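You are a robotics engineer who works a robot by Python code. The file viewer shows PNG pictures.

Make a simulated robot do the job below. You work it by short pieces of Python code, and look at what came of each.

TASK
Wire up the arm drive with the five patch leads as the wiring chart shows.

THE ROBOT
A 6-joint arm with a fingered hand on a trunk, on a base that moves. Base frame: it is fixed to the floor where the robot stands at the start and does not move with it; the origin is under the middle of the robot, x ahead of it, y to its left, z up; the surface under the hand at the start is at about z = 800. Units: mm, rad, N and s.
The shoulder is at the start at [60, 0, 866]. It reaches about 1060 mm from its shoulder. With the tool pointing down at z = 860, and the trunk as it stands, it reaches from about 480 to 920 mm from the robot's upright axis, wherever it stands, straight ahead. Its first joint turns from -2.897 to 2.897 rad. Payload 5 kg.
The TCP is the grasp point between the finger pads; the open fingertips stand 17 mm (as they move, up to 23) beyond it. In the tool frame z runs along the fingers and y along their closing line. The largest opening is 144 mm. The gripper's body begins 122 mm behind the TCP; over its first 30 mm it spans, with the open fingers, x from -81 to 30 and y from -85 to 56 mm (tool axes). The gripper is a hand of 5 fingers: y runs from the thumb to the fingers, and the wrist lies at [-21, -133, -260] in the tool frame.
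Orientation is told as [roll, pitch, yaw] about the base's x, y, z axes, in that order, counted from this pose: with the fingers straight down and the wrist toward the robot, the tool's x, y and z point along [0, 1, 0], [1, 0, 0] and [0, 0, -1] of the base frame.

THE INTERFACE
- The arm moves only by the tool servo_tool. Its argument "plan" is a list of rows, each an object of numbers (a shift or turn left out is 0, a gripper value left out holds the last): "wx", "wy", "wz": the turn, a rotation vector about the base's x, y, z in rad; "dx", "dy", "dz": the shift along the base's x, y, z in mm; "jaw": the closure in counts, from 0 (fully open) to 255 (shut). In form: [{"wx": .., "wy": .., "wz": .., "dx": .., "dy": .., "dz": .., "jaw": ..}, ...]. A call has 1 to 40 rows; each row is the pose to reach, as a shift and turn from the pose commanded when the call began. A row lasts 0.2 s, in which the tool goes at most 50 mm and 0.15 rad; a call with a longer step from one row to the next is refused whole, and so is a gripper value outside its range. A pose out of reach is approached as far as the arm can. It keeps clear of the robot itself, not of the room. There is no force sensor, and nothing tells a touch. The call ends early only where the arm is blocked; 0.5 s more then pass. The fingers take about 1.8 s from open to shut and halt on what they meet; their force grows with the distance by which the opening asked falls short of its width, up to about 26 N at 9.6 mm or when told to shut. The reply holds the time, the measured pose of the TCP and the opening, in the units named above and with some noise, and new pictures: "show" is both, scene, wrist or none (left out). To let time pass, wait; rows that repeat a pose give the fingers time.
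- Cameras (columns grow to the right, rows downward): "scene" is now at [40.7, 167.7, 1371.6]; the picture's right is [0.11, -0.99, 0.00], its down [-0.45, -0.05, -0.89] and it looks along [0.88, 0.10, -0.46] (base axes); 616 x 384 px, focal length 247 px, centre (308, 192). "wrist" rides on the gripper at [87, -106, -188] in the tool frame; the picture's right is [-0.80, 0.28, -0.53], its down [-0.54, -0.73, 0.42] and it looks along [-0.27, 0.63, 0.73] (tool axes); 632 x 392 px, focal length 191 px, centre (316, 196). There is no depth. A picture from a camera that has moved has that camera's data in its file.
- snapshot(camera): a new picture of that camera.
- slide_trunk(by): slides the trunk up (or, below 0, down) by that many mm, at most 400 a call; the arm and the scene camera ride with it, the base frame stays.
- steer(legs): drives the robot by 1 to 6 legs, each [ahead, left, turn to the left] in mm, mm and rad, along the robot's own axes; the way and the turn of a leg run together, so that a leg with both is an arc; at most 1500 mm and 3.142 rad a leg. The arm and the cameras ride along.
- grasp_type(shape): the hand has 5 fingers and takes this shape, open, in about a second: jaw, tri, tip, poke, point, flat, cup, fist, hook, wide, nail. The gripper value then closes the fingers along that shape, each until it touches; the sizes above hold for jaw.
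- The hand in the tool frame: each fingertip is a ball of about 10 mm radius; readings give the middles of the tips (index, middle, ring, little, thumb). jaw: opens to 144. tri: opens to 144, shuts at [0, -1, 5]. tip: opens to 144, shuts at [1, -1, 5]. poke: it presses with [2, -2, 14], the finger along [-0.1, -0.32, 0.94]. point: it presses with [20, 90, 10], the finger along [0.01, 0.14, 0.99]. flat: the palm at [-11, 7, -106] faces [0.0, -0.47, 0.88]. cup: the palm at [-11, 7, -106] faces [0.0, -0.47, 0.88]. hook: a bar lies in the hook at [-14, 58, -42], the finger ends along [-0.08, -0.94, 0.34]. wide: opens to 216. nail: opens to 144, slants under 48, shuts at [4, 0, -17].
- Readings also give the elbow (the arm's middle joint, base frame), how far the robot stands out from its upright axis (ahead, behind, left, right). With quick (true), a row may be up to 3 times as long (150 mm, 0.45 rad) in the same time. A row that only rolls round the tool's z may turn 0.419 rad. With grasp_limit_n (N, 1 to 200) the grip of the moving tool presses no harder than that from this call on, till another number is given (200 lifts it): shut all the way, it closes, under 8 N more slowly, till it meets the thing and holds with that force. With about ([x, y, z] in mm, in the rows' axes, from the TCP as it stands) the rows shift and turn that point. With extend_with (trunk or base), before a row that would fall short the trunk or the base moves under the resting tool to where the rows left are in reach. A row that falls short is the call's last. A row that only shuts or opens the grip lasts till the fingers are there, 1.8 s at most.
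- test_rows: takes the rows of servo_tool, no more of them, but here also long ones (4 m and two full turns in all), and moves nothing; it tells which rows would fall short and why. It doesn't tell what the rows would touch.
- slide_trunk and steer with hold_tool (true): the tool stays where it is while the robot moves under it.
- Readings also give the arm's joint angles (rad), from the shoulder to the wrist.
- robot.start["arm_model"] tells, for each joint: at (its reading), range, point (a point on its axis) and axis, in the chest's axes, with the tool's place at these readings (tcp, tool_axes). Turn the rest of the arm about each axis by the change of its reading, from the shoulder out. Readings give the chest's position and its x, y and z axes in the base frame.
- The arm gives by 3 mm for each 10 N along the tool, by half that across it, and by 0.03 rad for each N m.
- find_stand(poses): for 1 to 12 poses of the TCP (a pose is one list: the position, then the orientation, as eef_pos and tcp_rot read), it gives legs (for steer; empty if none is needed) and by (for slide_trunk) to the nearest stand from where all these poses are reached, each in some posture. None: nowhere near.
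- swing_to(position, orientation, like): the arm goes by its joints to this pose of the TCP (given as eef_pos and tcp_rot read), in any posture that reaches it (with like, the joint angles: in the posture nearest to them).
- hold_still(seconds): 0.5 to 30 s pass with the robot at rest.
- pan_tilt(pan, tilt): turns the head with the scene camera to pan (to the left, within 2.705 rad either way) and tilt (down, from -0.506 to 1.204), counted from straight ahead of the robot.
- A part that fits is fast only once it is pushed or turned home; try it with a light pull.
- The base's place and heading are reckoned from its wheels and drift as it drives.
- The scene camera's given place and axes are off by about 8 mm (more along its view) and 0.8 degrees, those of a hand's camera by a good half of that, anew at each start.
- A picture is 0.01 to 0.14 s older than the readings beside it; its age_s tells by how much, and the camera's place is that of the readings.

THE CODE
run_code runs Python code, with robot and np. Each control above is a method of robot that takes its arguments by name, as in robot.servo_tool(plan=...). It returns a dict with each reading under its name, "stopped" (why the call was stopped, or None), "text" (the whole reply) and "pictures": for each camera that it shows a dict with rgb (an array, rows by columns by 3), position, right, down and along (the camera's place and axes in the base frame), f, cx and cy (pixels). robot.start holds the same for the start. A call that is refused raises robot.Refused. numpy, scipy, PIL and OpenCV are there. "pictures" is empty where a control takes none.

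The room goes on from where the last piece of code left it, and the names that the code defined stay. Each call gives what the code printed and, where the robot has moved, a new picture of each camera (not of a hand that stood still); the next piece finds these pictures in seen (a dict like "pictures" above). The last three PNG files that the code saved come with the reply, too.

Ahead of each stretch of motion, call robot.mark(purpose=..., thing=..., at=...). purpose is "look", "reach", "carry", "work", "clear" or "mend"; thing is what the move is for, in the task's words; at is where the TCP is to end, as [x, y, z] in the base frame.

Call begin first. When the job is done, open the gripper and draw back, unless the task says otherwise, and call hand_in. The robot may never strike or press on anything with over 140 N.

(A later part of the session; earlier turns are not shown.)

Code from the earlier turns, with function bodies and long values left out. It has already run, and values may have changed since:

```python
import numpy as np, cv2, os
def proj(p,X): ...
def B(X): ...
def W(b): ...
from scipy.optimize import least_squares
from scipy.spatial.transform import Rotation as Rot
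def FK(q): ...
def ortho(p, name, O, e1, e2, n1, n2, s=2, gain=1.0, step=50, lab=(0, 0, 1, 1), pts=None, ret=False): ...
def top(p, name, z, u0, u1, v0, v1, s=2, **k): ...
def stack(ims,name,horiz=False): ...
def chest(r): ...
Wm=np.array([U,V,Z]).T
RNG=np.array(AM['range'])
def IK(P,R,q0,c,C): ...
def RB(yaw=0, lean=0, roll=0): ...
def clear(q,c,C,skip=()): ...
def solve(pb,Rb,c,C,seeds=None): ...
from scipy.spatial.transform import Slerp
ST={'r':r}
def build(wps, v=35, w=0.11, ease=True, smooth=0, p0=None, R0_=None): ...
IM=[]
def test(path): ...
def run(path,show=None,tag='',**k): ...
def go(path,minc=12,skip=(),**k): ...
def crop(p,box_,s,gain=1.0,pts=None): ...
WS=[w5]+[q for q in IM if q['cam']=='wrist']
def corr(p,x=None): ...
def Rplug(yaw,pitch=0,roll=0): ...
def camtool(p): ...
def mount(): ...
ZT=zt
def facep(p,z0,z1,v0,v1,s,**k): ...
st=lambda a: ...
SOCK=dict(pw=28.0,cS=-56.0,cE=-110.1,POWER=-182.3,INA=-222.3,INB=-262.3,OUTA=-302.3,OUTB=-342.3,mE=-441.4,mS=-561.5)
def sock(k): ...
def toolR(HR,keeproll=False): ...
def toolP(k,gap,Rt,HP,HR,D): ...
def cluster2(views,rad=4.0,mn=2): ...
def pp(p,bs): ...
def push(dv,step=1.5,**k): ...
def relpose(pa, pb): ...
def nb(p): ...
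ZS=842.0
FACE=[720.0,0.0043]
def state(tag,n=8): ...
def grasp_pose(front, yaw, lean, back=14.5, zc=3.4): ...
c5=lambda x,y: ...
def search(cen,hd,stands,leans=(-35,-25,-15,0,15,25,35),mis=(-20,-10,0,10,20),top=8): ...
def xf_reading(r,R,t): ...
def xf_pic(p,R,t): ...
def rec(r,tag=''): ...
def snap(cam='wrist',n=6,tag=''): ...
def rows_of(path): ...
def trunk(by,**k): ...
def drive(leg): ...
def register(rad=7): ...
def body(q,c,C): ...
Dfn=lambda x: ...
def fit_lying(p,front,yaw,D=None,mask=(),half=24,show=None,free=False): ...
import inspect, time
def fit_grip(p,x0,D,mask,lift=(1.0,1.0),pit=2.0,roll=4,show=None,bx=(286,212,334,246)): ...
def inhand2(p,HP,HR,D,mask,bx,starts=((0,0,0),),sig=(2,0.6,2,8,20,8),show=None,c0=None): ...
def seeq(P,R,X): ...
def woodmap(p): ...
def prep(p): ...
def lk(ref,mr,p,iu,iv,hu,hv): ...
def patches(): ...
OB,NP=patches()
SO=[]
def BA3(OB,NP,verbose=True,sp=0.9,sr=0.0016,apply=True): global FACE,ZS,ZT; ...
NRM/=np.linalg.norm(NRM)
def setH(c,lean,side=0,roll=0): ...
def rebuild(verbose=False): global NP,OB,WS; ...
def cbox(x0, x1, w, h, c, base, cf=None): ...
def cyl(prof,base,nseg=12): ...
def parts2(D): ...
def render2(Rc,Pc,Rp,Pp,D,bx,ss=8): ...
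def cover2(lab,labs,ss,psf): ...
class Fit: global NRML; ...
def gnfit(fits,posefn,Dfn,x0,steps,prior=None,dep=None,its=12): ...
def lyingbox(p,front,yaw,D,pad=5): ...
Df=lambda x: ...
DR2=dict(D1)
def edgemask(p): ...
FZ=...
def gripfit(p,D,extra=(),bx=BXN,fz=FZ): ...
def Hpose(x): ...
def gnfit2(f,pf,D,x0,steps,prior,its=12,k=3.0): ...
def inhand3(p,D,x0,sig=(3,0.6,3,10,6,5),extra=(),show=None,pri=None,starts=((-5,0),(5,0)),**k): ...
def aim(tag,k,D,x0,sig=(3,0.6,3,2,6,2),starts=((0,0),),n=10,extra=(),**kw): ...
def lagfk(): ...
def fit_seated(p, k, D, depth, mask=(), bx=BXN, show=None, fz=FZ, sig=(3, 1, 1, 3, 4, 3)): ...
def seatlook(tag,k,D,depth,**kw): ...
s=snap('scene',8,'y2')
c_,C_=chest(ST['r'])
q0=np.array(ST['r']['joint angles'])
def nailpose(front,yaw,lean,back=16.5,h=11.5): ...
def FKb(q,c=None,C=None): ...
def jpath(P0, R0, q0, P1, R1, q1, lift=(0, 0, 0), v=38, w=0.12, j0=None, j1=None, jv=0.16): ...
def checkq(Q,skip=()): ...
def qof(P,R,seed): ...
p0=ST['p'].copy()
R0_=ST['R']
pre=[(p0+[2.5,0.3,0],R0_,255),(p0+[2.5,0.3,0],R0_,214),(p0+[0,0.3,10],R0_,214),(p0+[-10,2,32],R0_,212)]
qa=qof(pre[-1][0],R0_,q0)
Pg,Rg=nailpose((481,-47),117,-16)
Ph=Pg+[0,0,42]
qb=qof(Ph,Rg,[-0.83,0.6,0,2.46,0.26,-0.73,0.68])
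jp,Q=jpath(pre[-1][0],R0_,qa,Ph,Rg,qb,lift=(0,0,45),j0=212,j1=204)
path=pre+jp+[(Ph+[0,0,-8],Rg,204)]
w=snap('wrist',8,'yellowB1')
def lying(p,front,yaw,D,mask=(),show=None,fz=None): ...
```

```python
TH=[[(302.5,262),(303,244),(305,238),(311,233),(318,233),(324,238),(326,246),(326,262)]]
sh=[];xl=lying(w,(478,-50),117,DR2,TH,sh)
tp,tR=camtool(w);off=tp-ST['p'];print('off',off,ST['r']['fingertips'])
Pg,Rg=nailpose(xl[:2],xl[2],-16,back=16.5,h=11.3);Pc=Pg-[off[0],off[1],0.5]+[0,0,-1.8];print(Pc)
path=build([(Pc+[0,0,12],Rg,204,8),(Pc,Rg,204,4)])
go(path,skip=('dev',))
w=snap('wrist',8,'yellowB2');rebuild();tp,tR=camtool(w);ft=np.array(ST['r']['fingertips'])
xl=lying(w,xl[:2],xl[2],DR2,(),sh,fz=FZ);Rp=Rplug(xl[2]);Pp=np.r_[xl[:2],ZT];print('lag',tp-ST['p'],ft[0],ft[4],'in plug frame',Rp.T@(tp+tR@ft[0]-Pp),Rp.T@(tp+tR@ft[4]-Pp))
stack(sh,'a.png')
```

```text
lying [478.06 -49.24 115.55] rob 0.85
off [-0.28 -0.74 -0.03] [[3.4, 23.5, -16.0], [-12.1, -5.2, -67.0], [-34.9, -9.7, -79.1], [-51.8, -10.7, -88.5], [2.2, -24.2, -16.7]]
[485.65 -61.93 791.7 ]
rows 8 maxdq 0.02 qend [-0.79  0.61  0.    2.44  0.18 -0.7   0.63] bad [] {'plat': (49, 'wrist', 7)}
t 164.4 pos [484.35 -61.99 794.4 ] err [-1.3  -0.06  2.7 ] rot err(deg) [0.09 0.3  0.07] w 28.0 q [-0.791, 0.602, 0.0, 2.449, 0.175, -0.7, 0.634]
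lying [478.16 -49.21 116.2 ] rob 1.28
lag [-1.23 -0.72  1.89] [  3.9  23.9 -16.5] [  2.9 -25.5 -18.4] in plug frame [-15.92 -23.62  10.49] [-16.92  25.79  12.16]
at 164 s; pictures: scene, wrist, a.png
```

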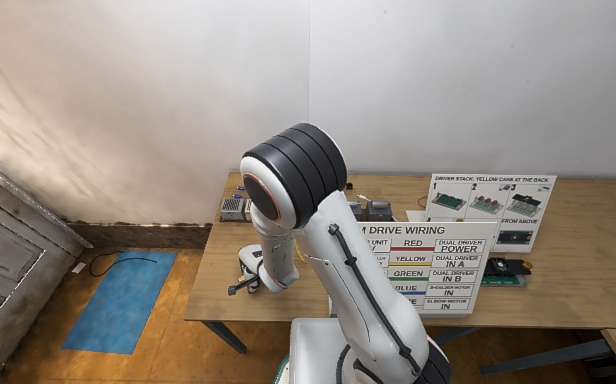

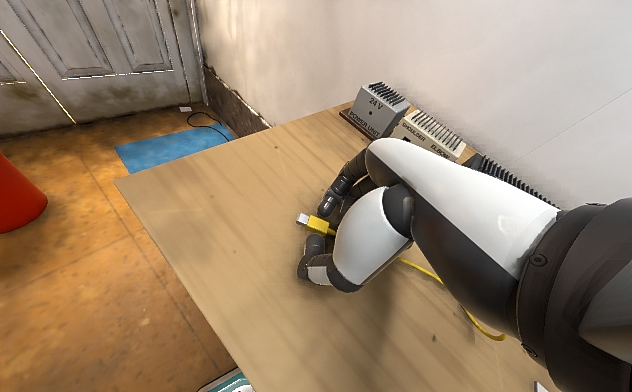

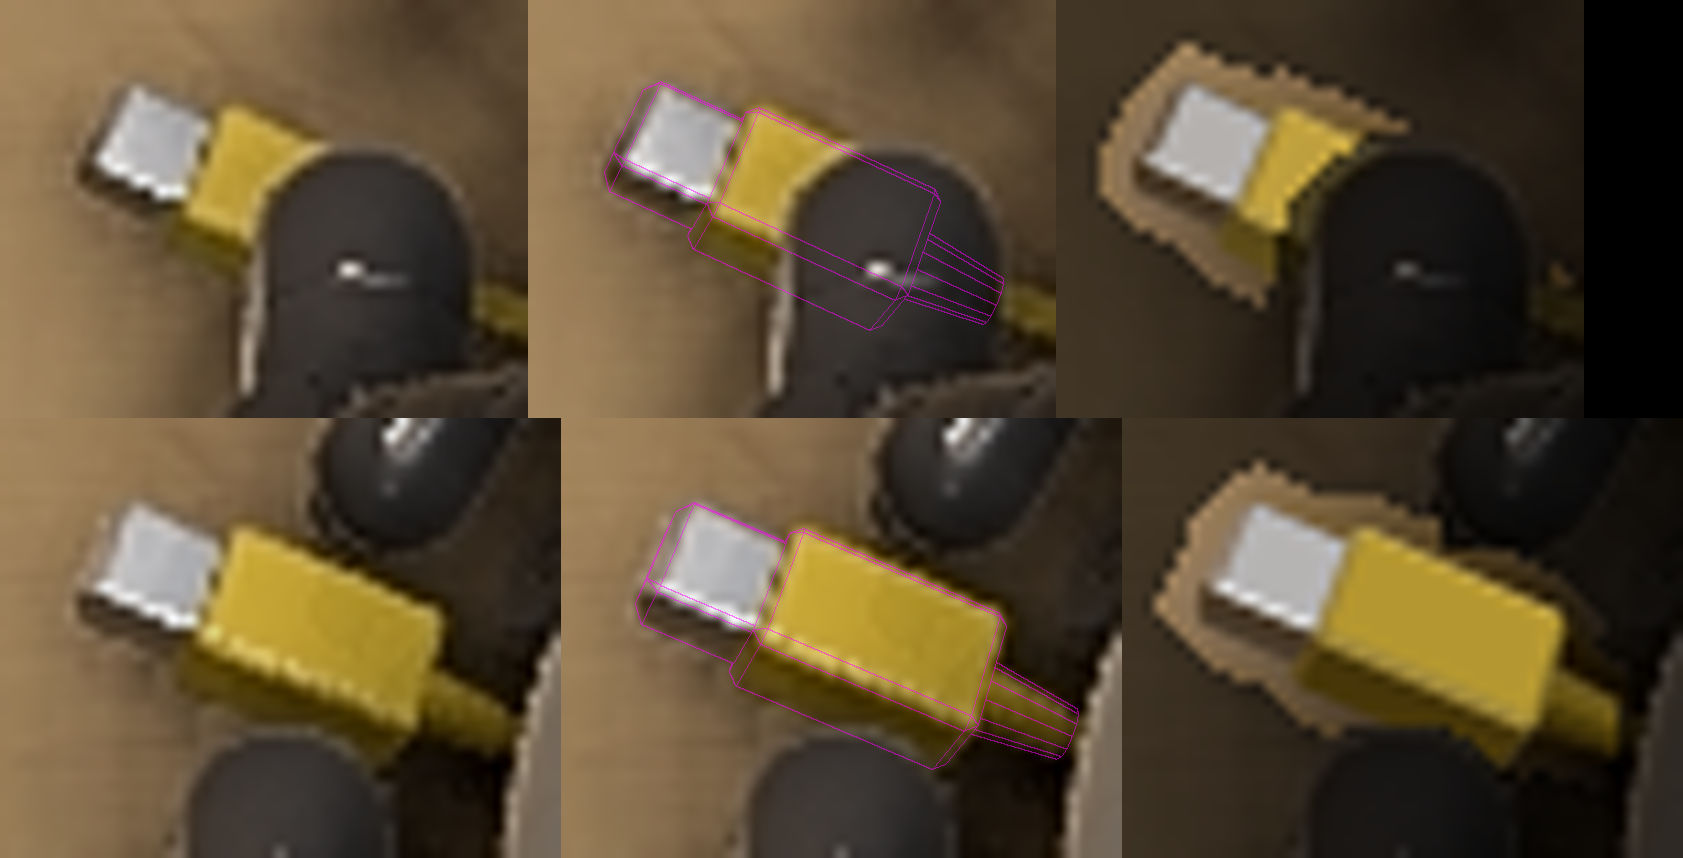

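```python
def nailclose():
    p=ST['p']+[0,0,0.5];run([(p,ST['R'],255)],grasp_limit_n=6);run([(p,ST['R'],255)]*2,grasp_limit_n=200)
def gripped(p,xl,D,show=None,lift=(1.0,1.0),pit=1.5,**k):
    q=corr(p);f=gripfit(p,D,(),**k);f.ss=12;h=D['L']/2
    pf=lambda x:(q['Rb'],q['Pb'],Rplug(x[4],x[3],x[5]),x[:3]+Rplug(x[4],x[3],x[5])[:,0]*13)
    x0=np.r_[np.array(xl[:2])-13*Rplug(xl[2])[:2,0],ZT+D['H']/2+lift[0],0,xl[2],0]
    x,Cv,_=gnfit2(f,pf,D,x0,[.25,.25,.25,1,1,2],(x0,[2,2,lift[1],pit,5,3]));tp,tR=camtool(p);c=tR.T@(x[:3]-tp);R=tR.T@pf(x)[2]
    s_=least_squares(lambda y:Rot.from_matrix(Hpose(np.r_[c,y])[1].T@R).as_rotvec(),[-15,0,0]).x
    print('moved',x-x0,'lift %.1f'%(x[2]-ZT-D['H']/2),'in hand',np.r_[c,s_],'rob %.2f'%f.rob,p['r']['fingertips'][0],p['r']['fingertips'][4])
    if show is not None: show.append(f.show(pf(x),D,11))
    return np.r_[c,s_]
nailclose()
w=snap('wrist',10,'yellowB_grip');rebuild();sh=[];xg=gripped(w,xl,DR2,sh);gripped(w,xl,DR2,sh,lift=(1,3),pit=5)
y1=[p for p in WS if p.get('tag')=='yellowB1'][0];y2=[p for p in WS if p.get('tag')=='yellowB2'][0]
stack(sh+[facep(y2,815,880,65,-90,8,gain=1.1,step=10,pts=[(SOCK['pw'],ZS),(SOCK['cS'],ZS)])],'a.png')
```

```text
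t 165.1 pos [484.21 -62.13 793.8 ] err [-1.44 -0.2   1.6 ] rot err(deg) [0.12 0.25 0.07] w 17.7 q [-0.791, 0.602, 0.0, 2.447, 0.175, -0.7, 0.634]
t 166.0 pos [484.71 -62.06 791.7 ] err [-0.94 -0.13 -0.5 ] rot err(deg) [0.09 0.3  0.07] w 11.3 q [-0.791, 0.604, 0.0, 2.447, 0.173, -0.7, 0.634]
moved [-0.21 -0.23 -0.24  0.26 -0.3   4.84] lift 0.8 in hand [  6.04  -0.49 -13.19 -16.47  -0.33   4.61] rob 1.38 [5.3, 13.3, -16.8] [4.1, -18.9, -18.6]
moved [-0.16 -0.25 -0.28  0.74 -0.57  4.76] lift 0.7 in hand [  6.    -0.46 -13.17 -16.95  -0.05   4.53] rob 1.38 [5.3, 13.3, -16.8] [4.1, -18.9, -18.6]
at 166 s; pictures: scene, wrist, a.png
```

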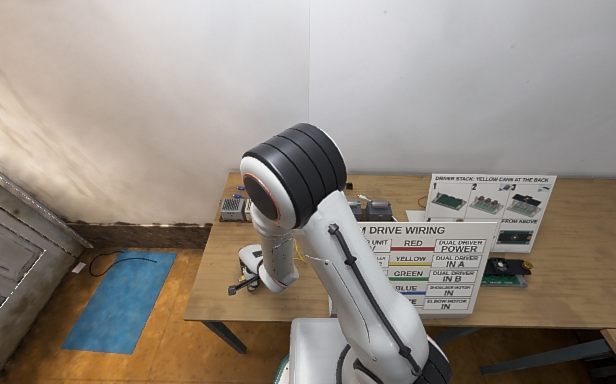

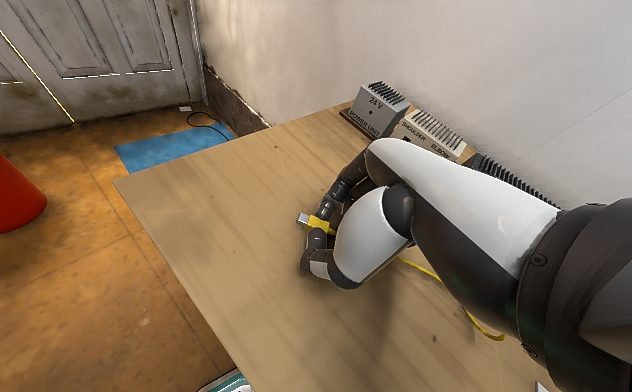

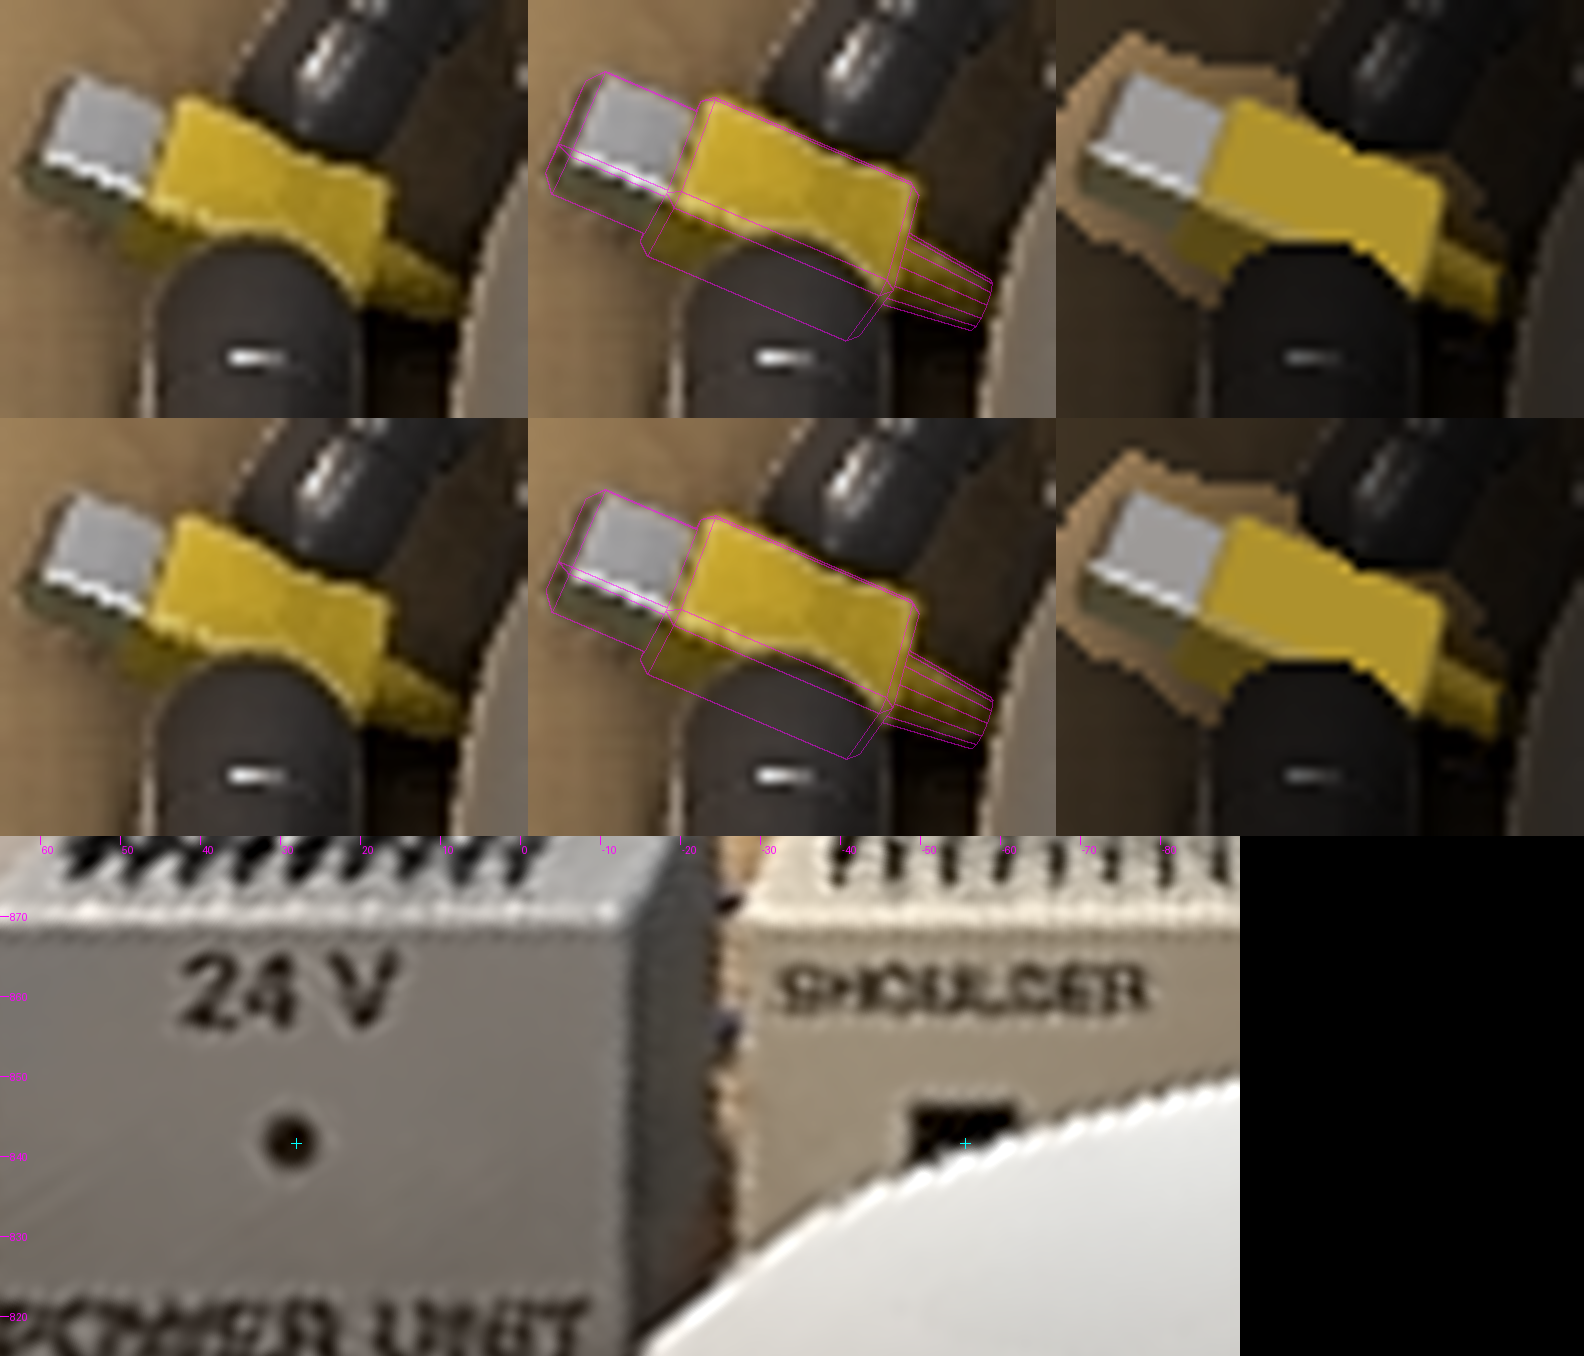

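```python
def addsock(p,k,hv=6,hz=6):
    X=sock(k);s=8;a=ortho(p,None,X+[0,hv,hz],[-FACE[1],-1,0],[0,0,-1],2*hv,2*hz,s,ret=True).mean(2);bg=np.median(np.r_[a[0],a[-1],a[:,0],a[:,-1]]);wt=np.clip((bg-a)/(bg-a.min())-0.25,0,0.5)
    yy,xx=np.mgrid[:a.shape[0],:a.shape[1]];d_=np.array([0,hv-((xx+.5)*wt).sum()/wt.sum()/s,hz-((yy+.5)*wt).sum()/wt.sum()/s]);px=proj(corr(p),W(X+d_));SO.append((p,k,px[0],px[1]));print(k,d_)
addsock(y1,'pw');addsock(y2,'pw')
def inhand4(p,D,x0,sig=(2,0.45,0.9,1.2,6,2.5),extra=(),show=None,starts=(0,),bx=(290,204,340,244),**k):
    f=gripfit(p,D,list(extra)+edgemask(p),bx=bx,**k);f.ss=12;Rc,Pc=mount();pf=lambda x:(Rc,Pc,*Hpose(x)[::-1]);x0=np.array(x0,float);out=[]
    for dl in starts:
        x,Cv,c=gnfit2(f,pf,D,x0+[0,0,0,dl,-0.55*dl,0],[.25,.25,.25,1,1,2],(x0,sig));out.append(x);print(' fit',x,'rob %.2f'%f.rob)
    x=np.mean(out,0);f.setup(pf(x),D)
    if show is not None: show.append(f.show(pf(x),D,11))
    return x
def aim(tag,k,D,x0,n=10,**kw):
    w=snap('wrist',n,tag=tag);rebuild();tp,tR=camtool(w);e_=B(ST['r']['eef_pos'])
    print('BA',tp,'BA-cmd',tp-ST['p'],'eef-cmd',e_-ST['p'],'rot',Rot.from_matrix(tR@ST['R'].T).as_rotvec(degrees=True),'obs',(OB[:,0]==len(WS)-1).sum(),'w',ST['r']['width'],ST['r']['fingertips'][0],ST['r']['fingertips'][4])
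    sh=[];x=inhand4(w,D,x0,show=sh,**kw)
    for nm,xx in (('held',x0),('refit',x)):
        P_,R_=Hpose(np.array(xx,float));Rb_=tR@R_;e=tp+tR@(P_+R_[:,0]*D['nl'])-sock(k);print(nm,'tip-sock',e,'yaw %.1f up %.1f roll %.1f'%(np.degrees(np.arctan2(Rb_[1,0],Rb_[0,0])),np.degrees(np.arcsin(Rb_[2,0])),np.degrees(np.arcsin(Rb_[2,1]))))
    stack(sh+[crop(w,(262,195,368,255),15,1.4,pts=pp(w,[sock(k),tp+tR@(P_+R_[:,0]*D['nl'])]))],'a.png');return w,x,e
xh=np.array([6.0,-0.6,-12.7,-16.5,-0.2,2.5]);HP,HR=Hpose(xh);Rt=toolR(HR,keeproll=True);Pn=toolP('cS',7.5,Rt,HP,HR,DR2)-[0.2,1.2,-0.6];print(Pn)
robot.mark(purpose='carry',thing='yellow lead to ARM CONTROLLER SHOULDER',at=W(Pn).tolist())
p0=ST['p'].copy();R0_=ST['R'];q0=np.array(ST['r']['joint angles'])
pre=[(p0+[0,0,z],R0_,255) for z in (7,16,30)];qa=qof(pre[-1][0],R0_,q0);Pb_=Pn+[-26,0,6];qb=qof(Pb_,Rt,[-0.84,1.07,0,1.2,-1.06,1.58,2.33]);print(qa,qb)
jp,Q=jpath(pre[-1][0],R0_,qa,Pb_,Rt,qb,lift=(-25,0,30),j0=255);checkq(Q)
path=pre+jp+[(Pn+[-14,0,2.5],Rt,255),(Pn+[-5,0,0.6],Rt,255),(Pn,Rt,255)];t=test(path);print(t[:80])
if t.startswith('every'):
    run(path);w,xh2,e=aim('yellowB_near','cS',DR2,xh)
```

```text
pw [0.   0.51 0.14]
pw [0.   0.62 0.14]
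[684.21 -57.83 828.31]
[-0.79  0.5   0.    2.47  0.16 -0.62  0.6 ] [-0.93  0.99  0.    1.36 -1.07  1.57  2.47]
20 rows; out of range False {'dev': (49, 'hand', 19)}
every row is in reach
fingertips at the last pose, as now bent (base frame): [[5
t 171.7 pos [683.19 -58.61 828.1 ] err [-1.02 -0.78 -0.21] rot err(deg) [-0.19 -0.16  0.25] w 9.0 q [-0.899, 1.037, 0.0, 1.295, -1.094, 1.576, 2.431]
BA [684.25 -56.78 827.29] BA-cmd [ 0.03  1.05 -1.03] eef-cmd [-1.02 -0.78 -0.21] rot [-0.1  -0.07  0.18] obs 63 w 9.0 [3.8, 15.0, -14.0] [6.2, -17.3, -17.2]
 fit [  7.66  -0.42 -12.88 -15.72   7.63   2.14] rob 1.50
held tip-sock [-7.66  0.02 -0.45] yaw -0.1 up 0.1 roll -0.1
refit tip-sock [-6.37 -3.58  0.7 ] yaw -7.9 up 1.2 roll -0.3
at 172 s; pictures: scene, wrist, a.png
```

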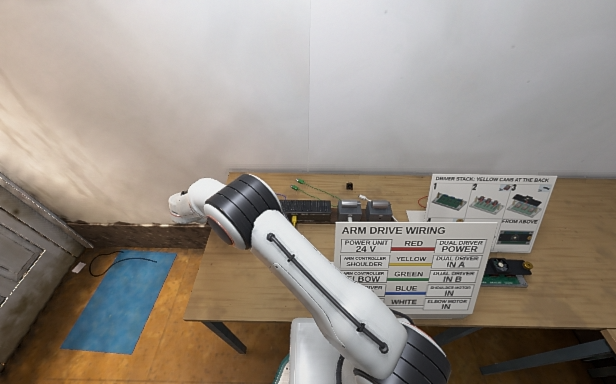

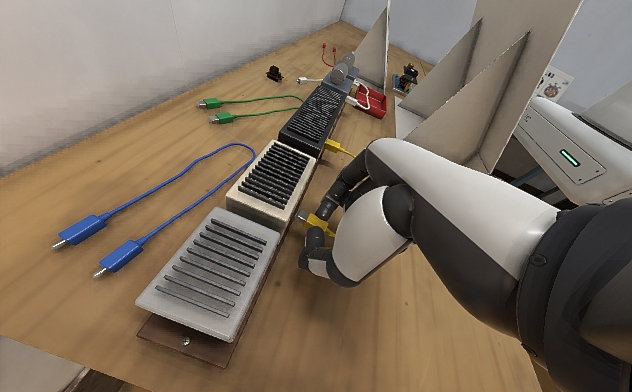

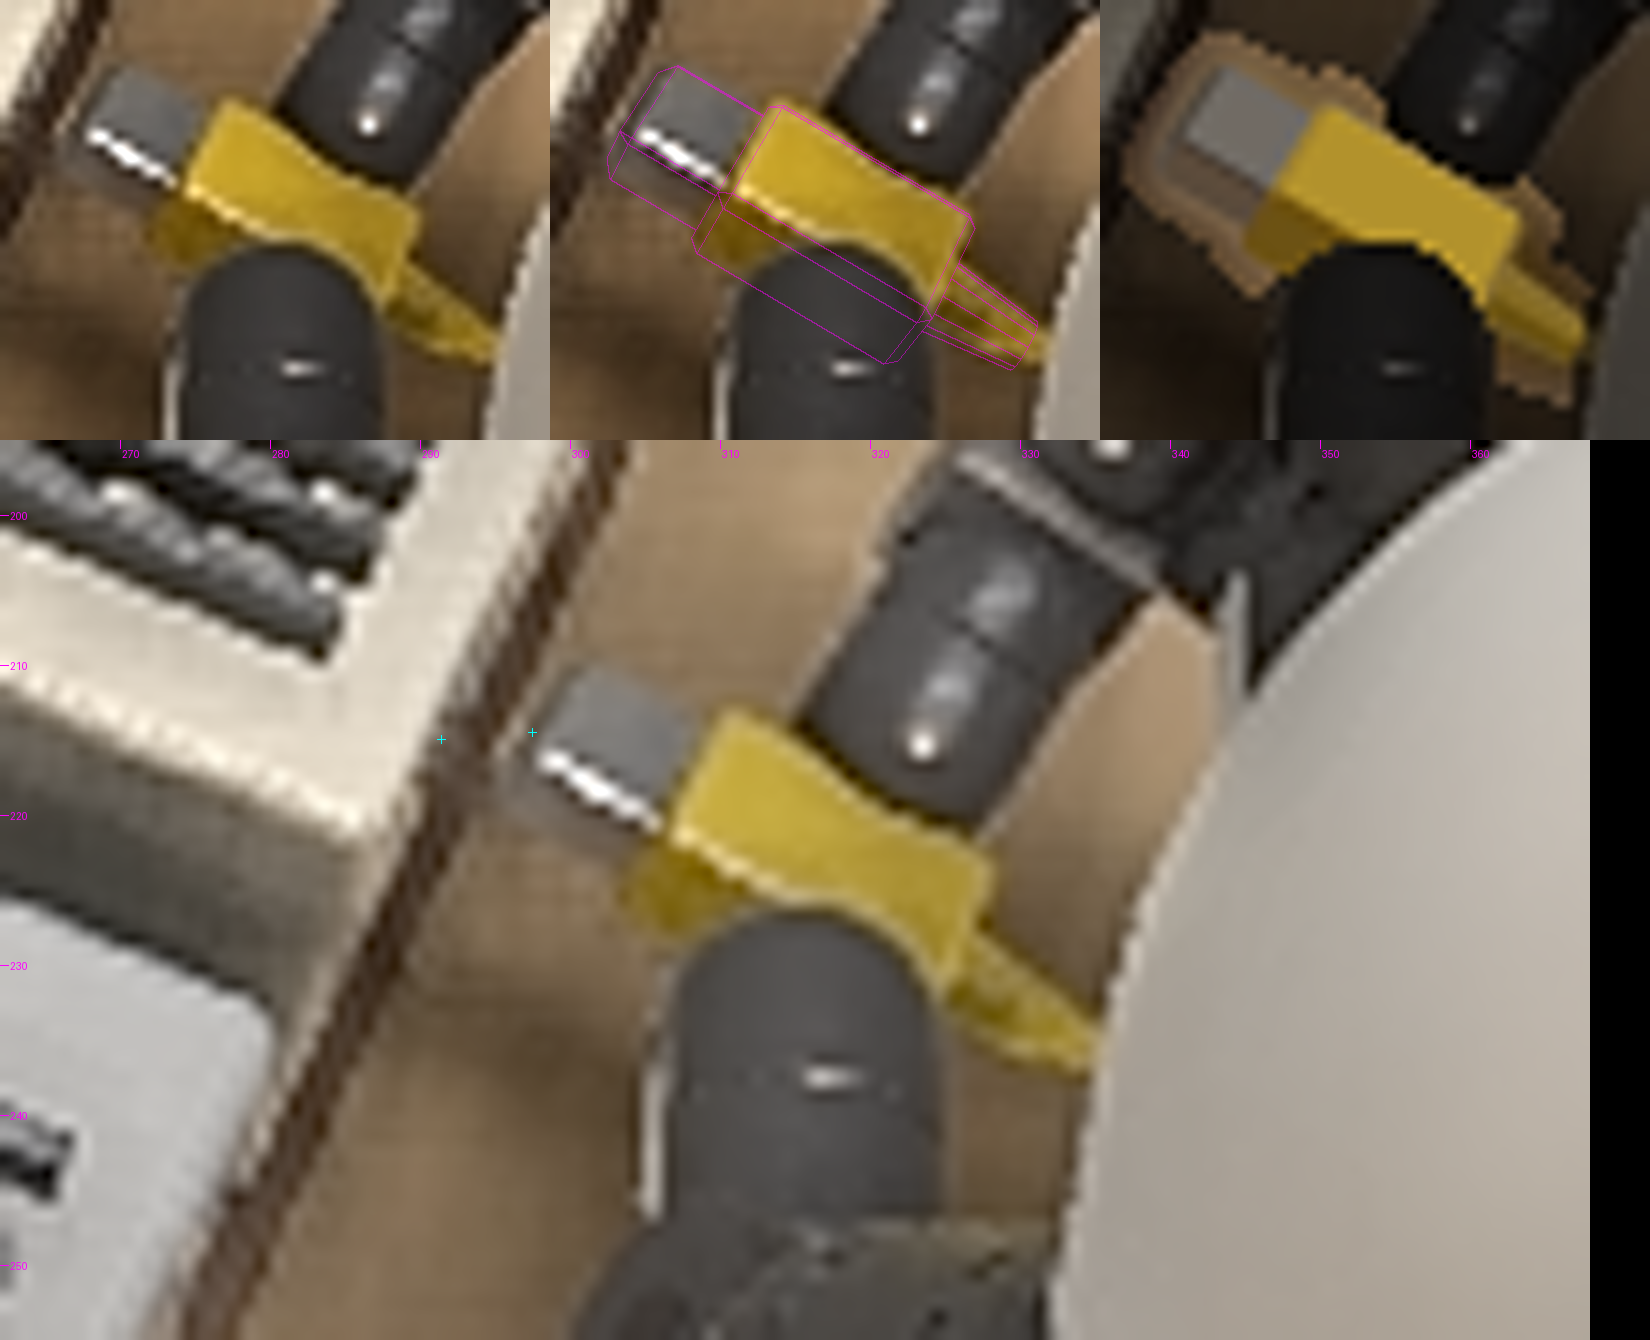

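```python
def enter(k,D,x,w,dyaw=0.0,dpit=0.0,depth=3.2,goal=(0.1,0.3),gap=3.0):
    tp,tR=camtool(w);P_,R_=Hpose(x);tip=tp+tR@(P_+R_[:,0]*D['nl']);dR=Rot.from_euler('zy',[dyaw,-dpit],degrees=True).as_matrix();Rn=dR@ST['R']
    base=ST['p']+(sock(k)+[0,goal[0],goal[1]]-tip)+(tip-tp)-dR@(tip-tp);g0=(sock(k)-tip)[0];start=base-NRM*min(gap,g0)
    rows=build([(start,Rn,255,2.5)],w=0.04,ease=False);n=int(np.ceil((min(gap,g0)+depth)/1.4));rows+=[(start+NRM*(min(gap,g0)+depth)*(i+1)/n,Rn,255) for i in range(n)]
    return run(rows)
robot.mark(purpose='work',thing='push the yellow plug into ARM CONTROLLER SHOULDER',at=W(ST['p']+[19,2,0]).tolist())
enter('cS',DR2,xh2,w,dyaw=4.0,dpit=-0.8)
w,xh3,e=aim('yellowB_in1','cS',DR2,xh2)
```

```text
t 173.6 pos [689.48 -56.42 825.1 ] err [-3.99 -0.23 -3.22] rot err(deg) [-0.28 -0.35 -0.17] w 9.1 q [-0.895, 1.03, 0.0, 1.309, -1.11, 1.536, 2.405]
BA [691.24 -56.22 826.23] BA-cmd [-2.24 -0.04 -2.09] eef-cmd [-3.99 -0.23 -3.22] rot [-0.29 -0.48 -0.24] obs 58 w 9.1 [6.9, 14.8, -15.6] [4.3, -15.9, -18.7]
 fit [  5.6   -0.55 -11.65 -16.05   6.15   7.18] rob 1.75
held tip-sock [ 0.78 -1.17 -0.48] yaw -4.4 up 0.8 roll -0.5
refit tip-sock [-0.82 -0.57 -2.41] yaw -2.9 up 0.4 roll 4.4
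at 174 s; pictures: scene, wrist, a.png
```

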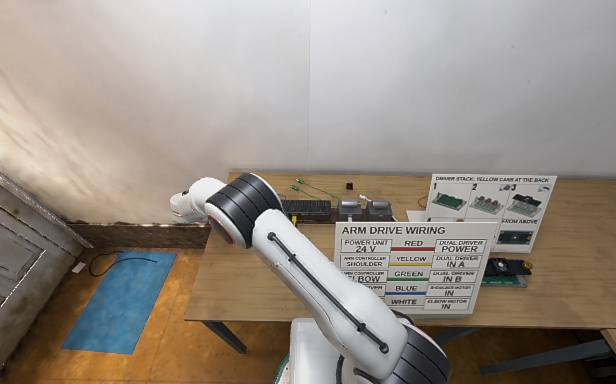

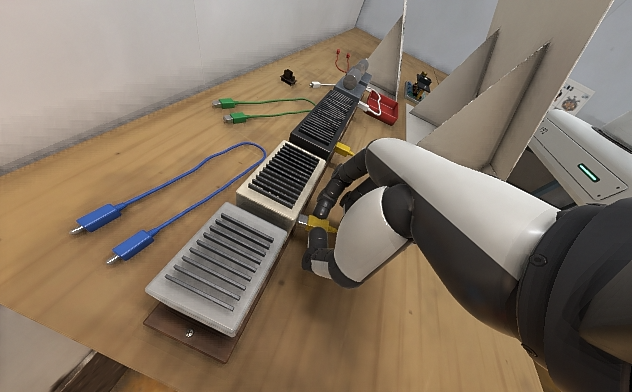

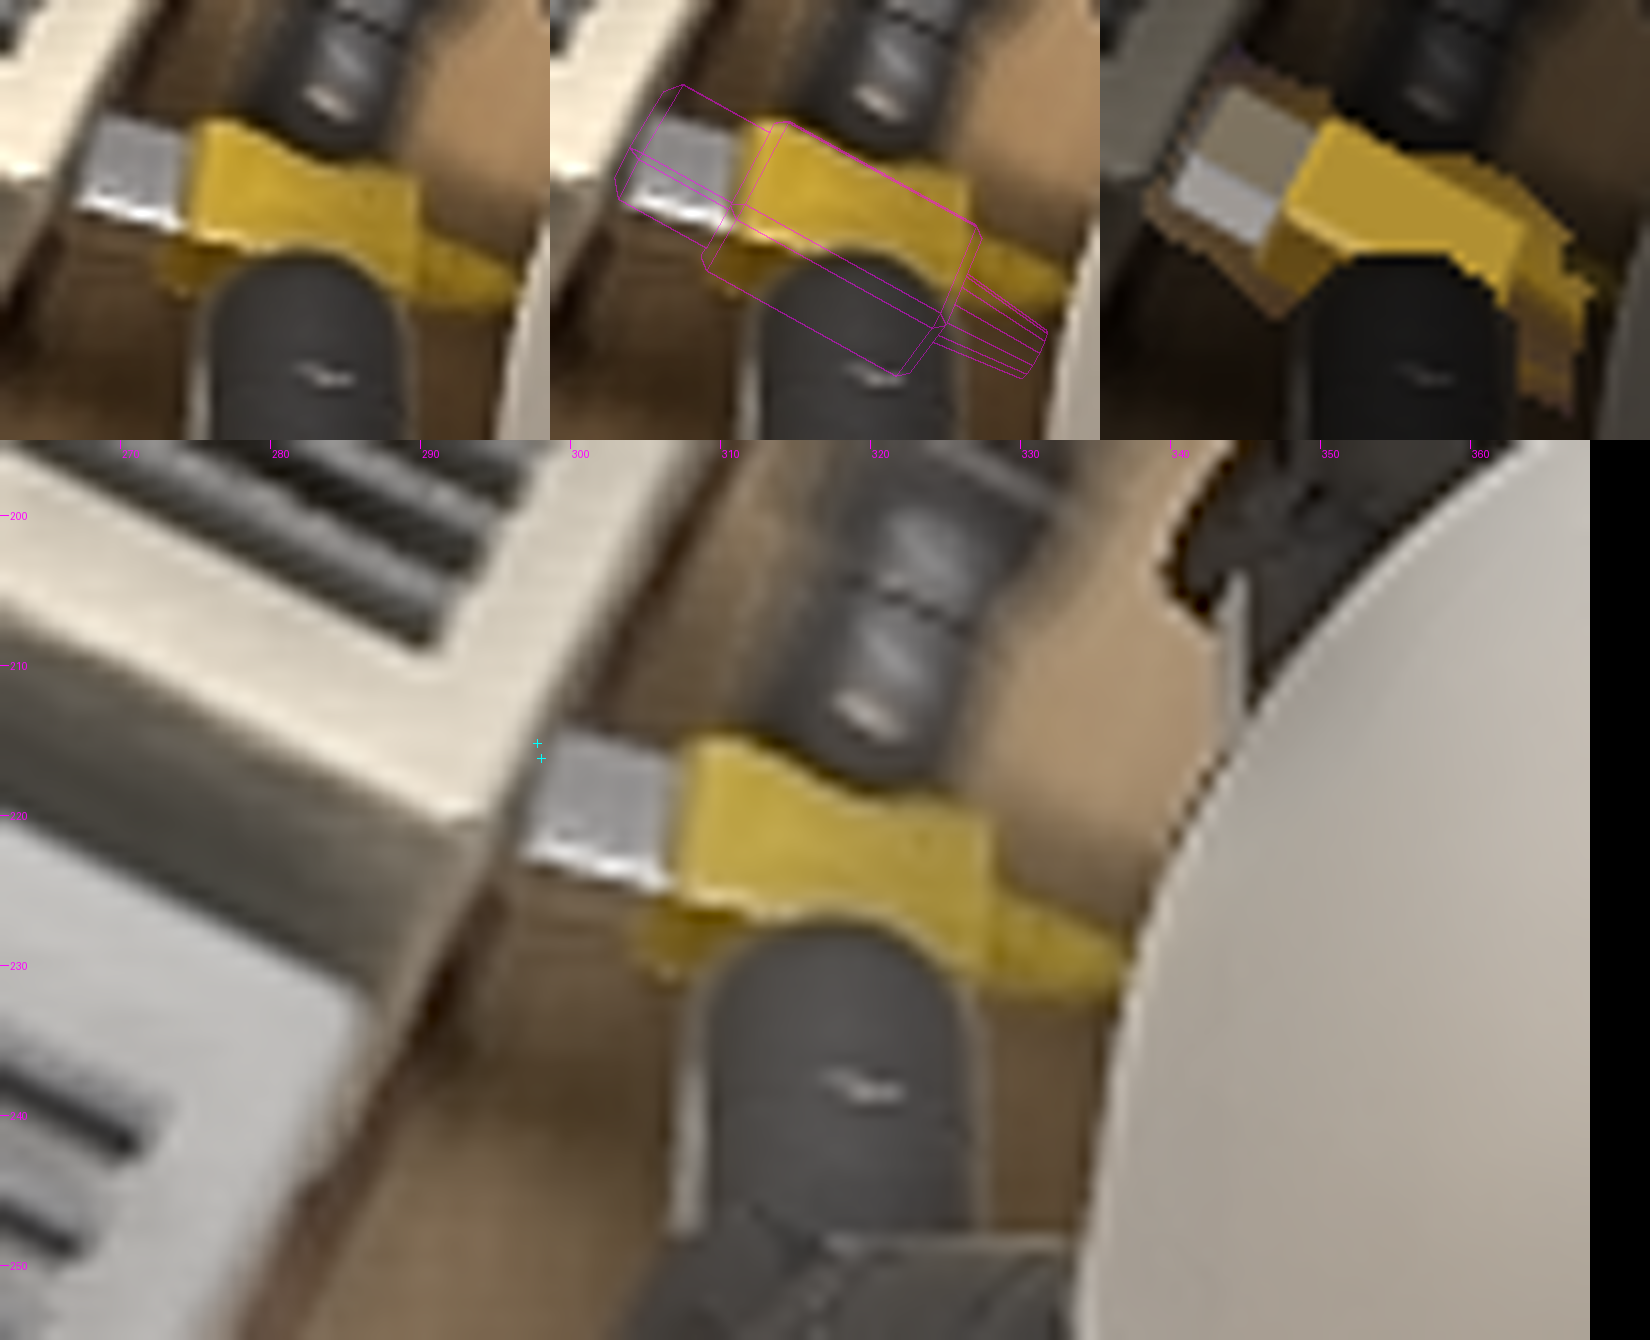

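```python
IM.pop()
ims=[]
for i in range(3):
    p=snap('wrist',1,'tmp');IM.pop();ims.append(crop(p,(285,195,345,245),10,1.3));time.sleep(0.2)
stack(ims,'b.png',True)
w,xh3,e=aim('yellowB_in1','cS',DR2,np.array([6.5,-0.4,-13,-15.7,-8,2]),sig=(2,0.6,0.9,3,8,3))
```

```text
BA [692.02 -55.31 826.4 ] BA-cmd [-1.46  0.88 -1.92] eef-cmd [-3.99 -0.23 -3.22] rot [-0.29 -0.48 -0.18] obs 62 w 9.1 [6.9, 14.8, -15.6] [4.3, -15.9, -18.7]
 fit [  6.34   0.07 -13.22 -16.41  -7.73  -2.46] rob 1.47
held tip-sock [ 0.02  6.57 -0.89] yaw 11.3 up 0.1 roll -0.8
refit tip-sock [-0.15  5.97 -1.01] yaw 11.0 up -0.6 roll -5.2
at 174 s; pictures: b.png, a.png
```

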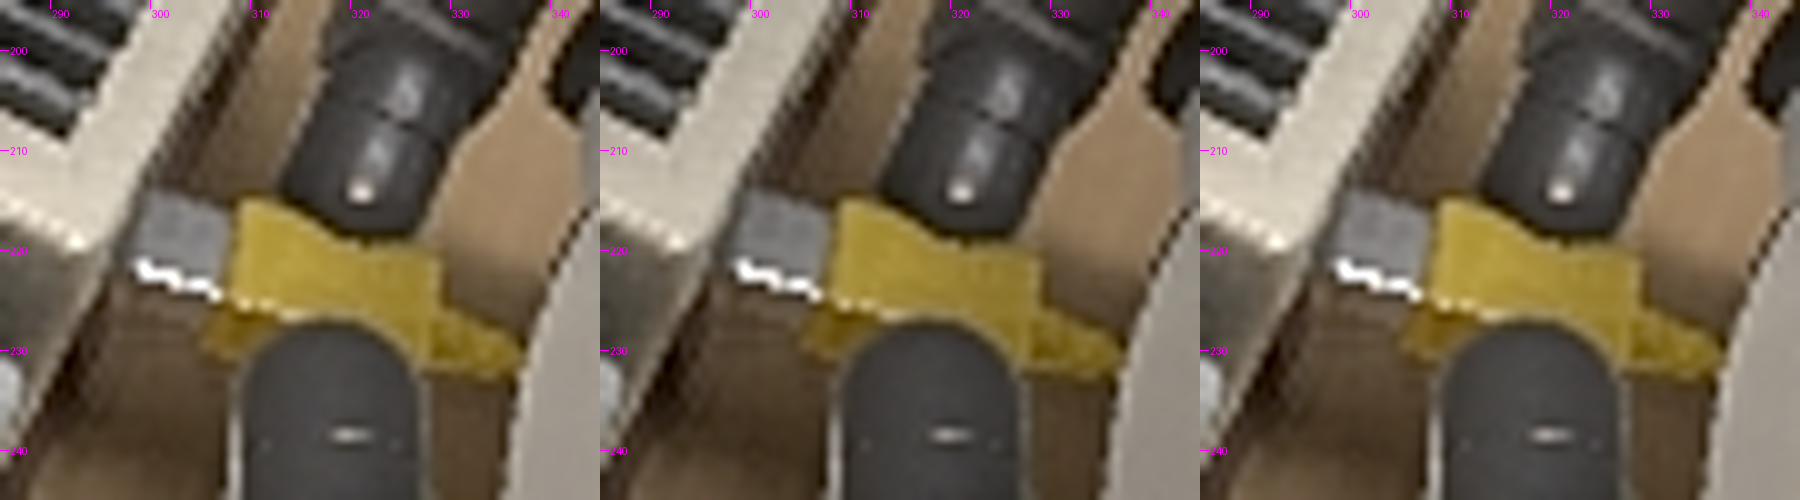

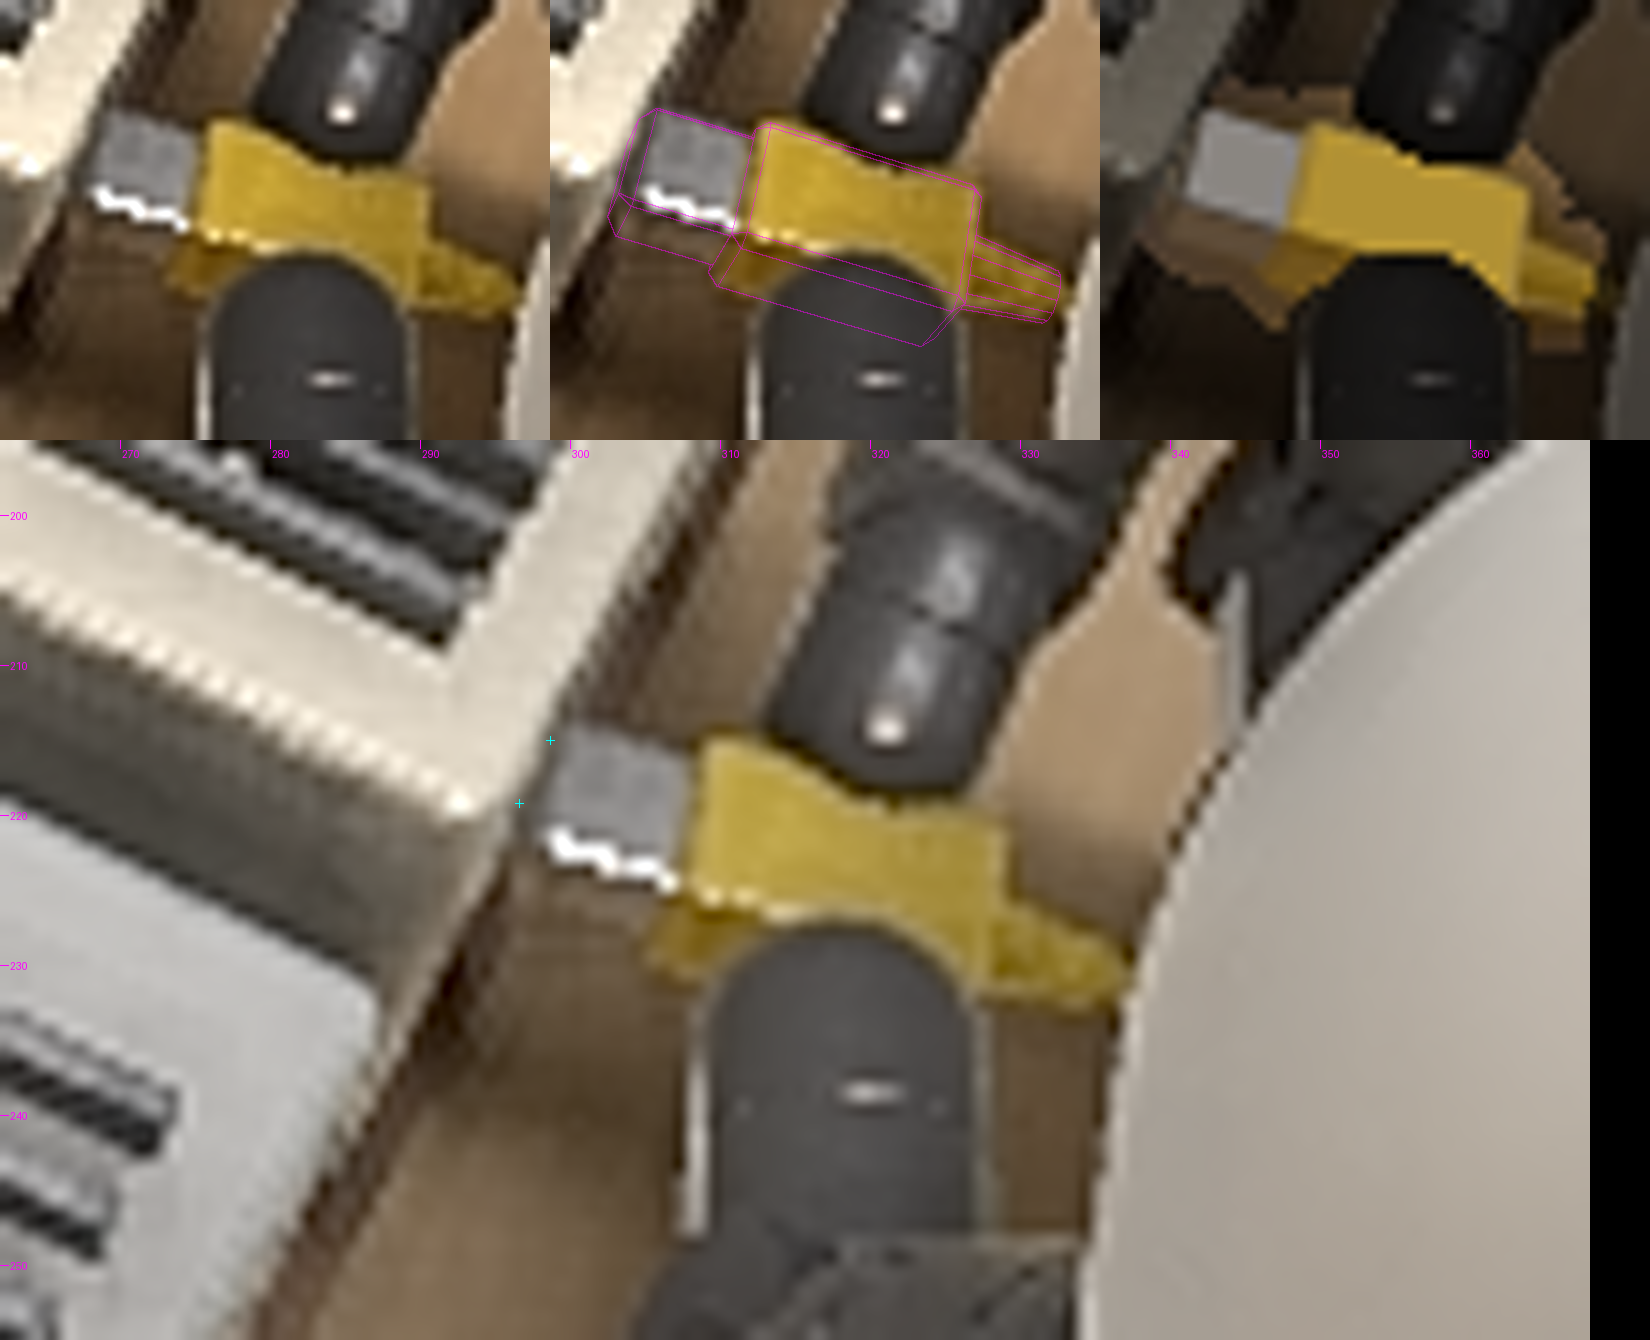

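```python
robot.mark(purpose='mend',thing='re-aim the yellow plug at SHOULDER',at=W(ST['p']+[-7,0,1]).tolist())
p0=ST['p'].copy();run([(p0+d_,ST['R'],255) for d_ in ([-2.5,0,0],[-5,0,0.5],[-7,0,1.2])])
w,xh3,e=aim('yellowB_back','cS',DR2,np.array([6.8,-0.5,-13,-16.5,2,2]),sig=(2,0.45,1.2,4,8,3),starts=(-3,3))
```

```text
t 175.0 pos [685.17 -56.07 827.7 ] err [-1.31  0.12 -1.82] rot err(deg) [-0.16 -0.4  -0.16] w 9.0 q [-0.902, 1.018, 0.0, 1.328, -1.107, 1.531, 2.416]
BA [686.32 -55.53 828.16] BA-cmd [-0.16  0.66 -1.36] eef-cmd [-1.31  0.12 -1.82] rot [-0.25 -0.47 -0.17] obs 64 w 9.0 [4.0, 14.0, -15.7] [6.0, -17.4, -17.6]
 fit [  7.    -0.44 -12.83 -18.88   9.32  -0.74] rob 1.60
 fit [  6.92  -0.39 -12.75 -18.78   9.31  -0.7 ] rob 1.61
held tip-sock [-4.91  2.05  0.83] yaw 1.3 up -0.2 roll -0.7
refit tip-sock [-4.85 -1.31 -0.18] yaw -6.1 up -2.2 roll -3.8
at 175 s; pictures: scene, wrist, a.png
```

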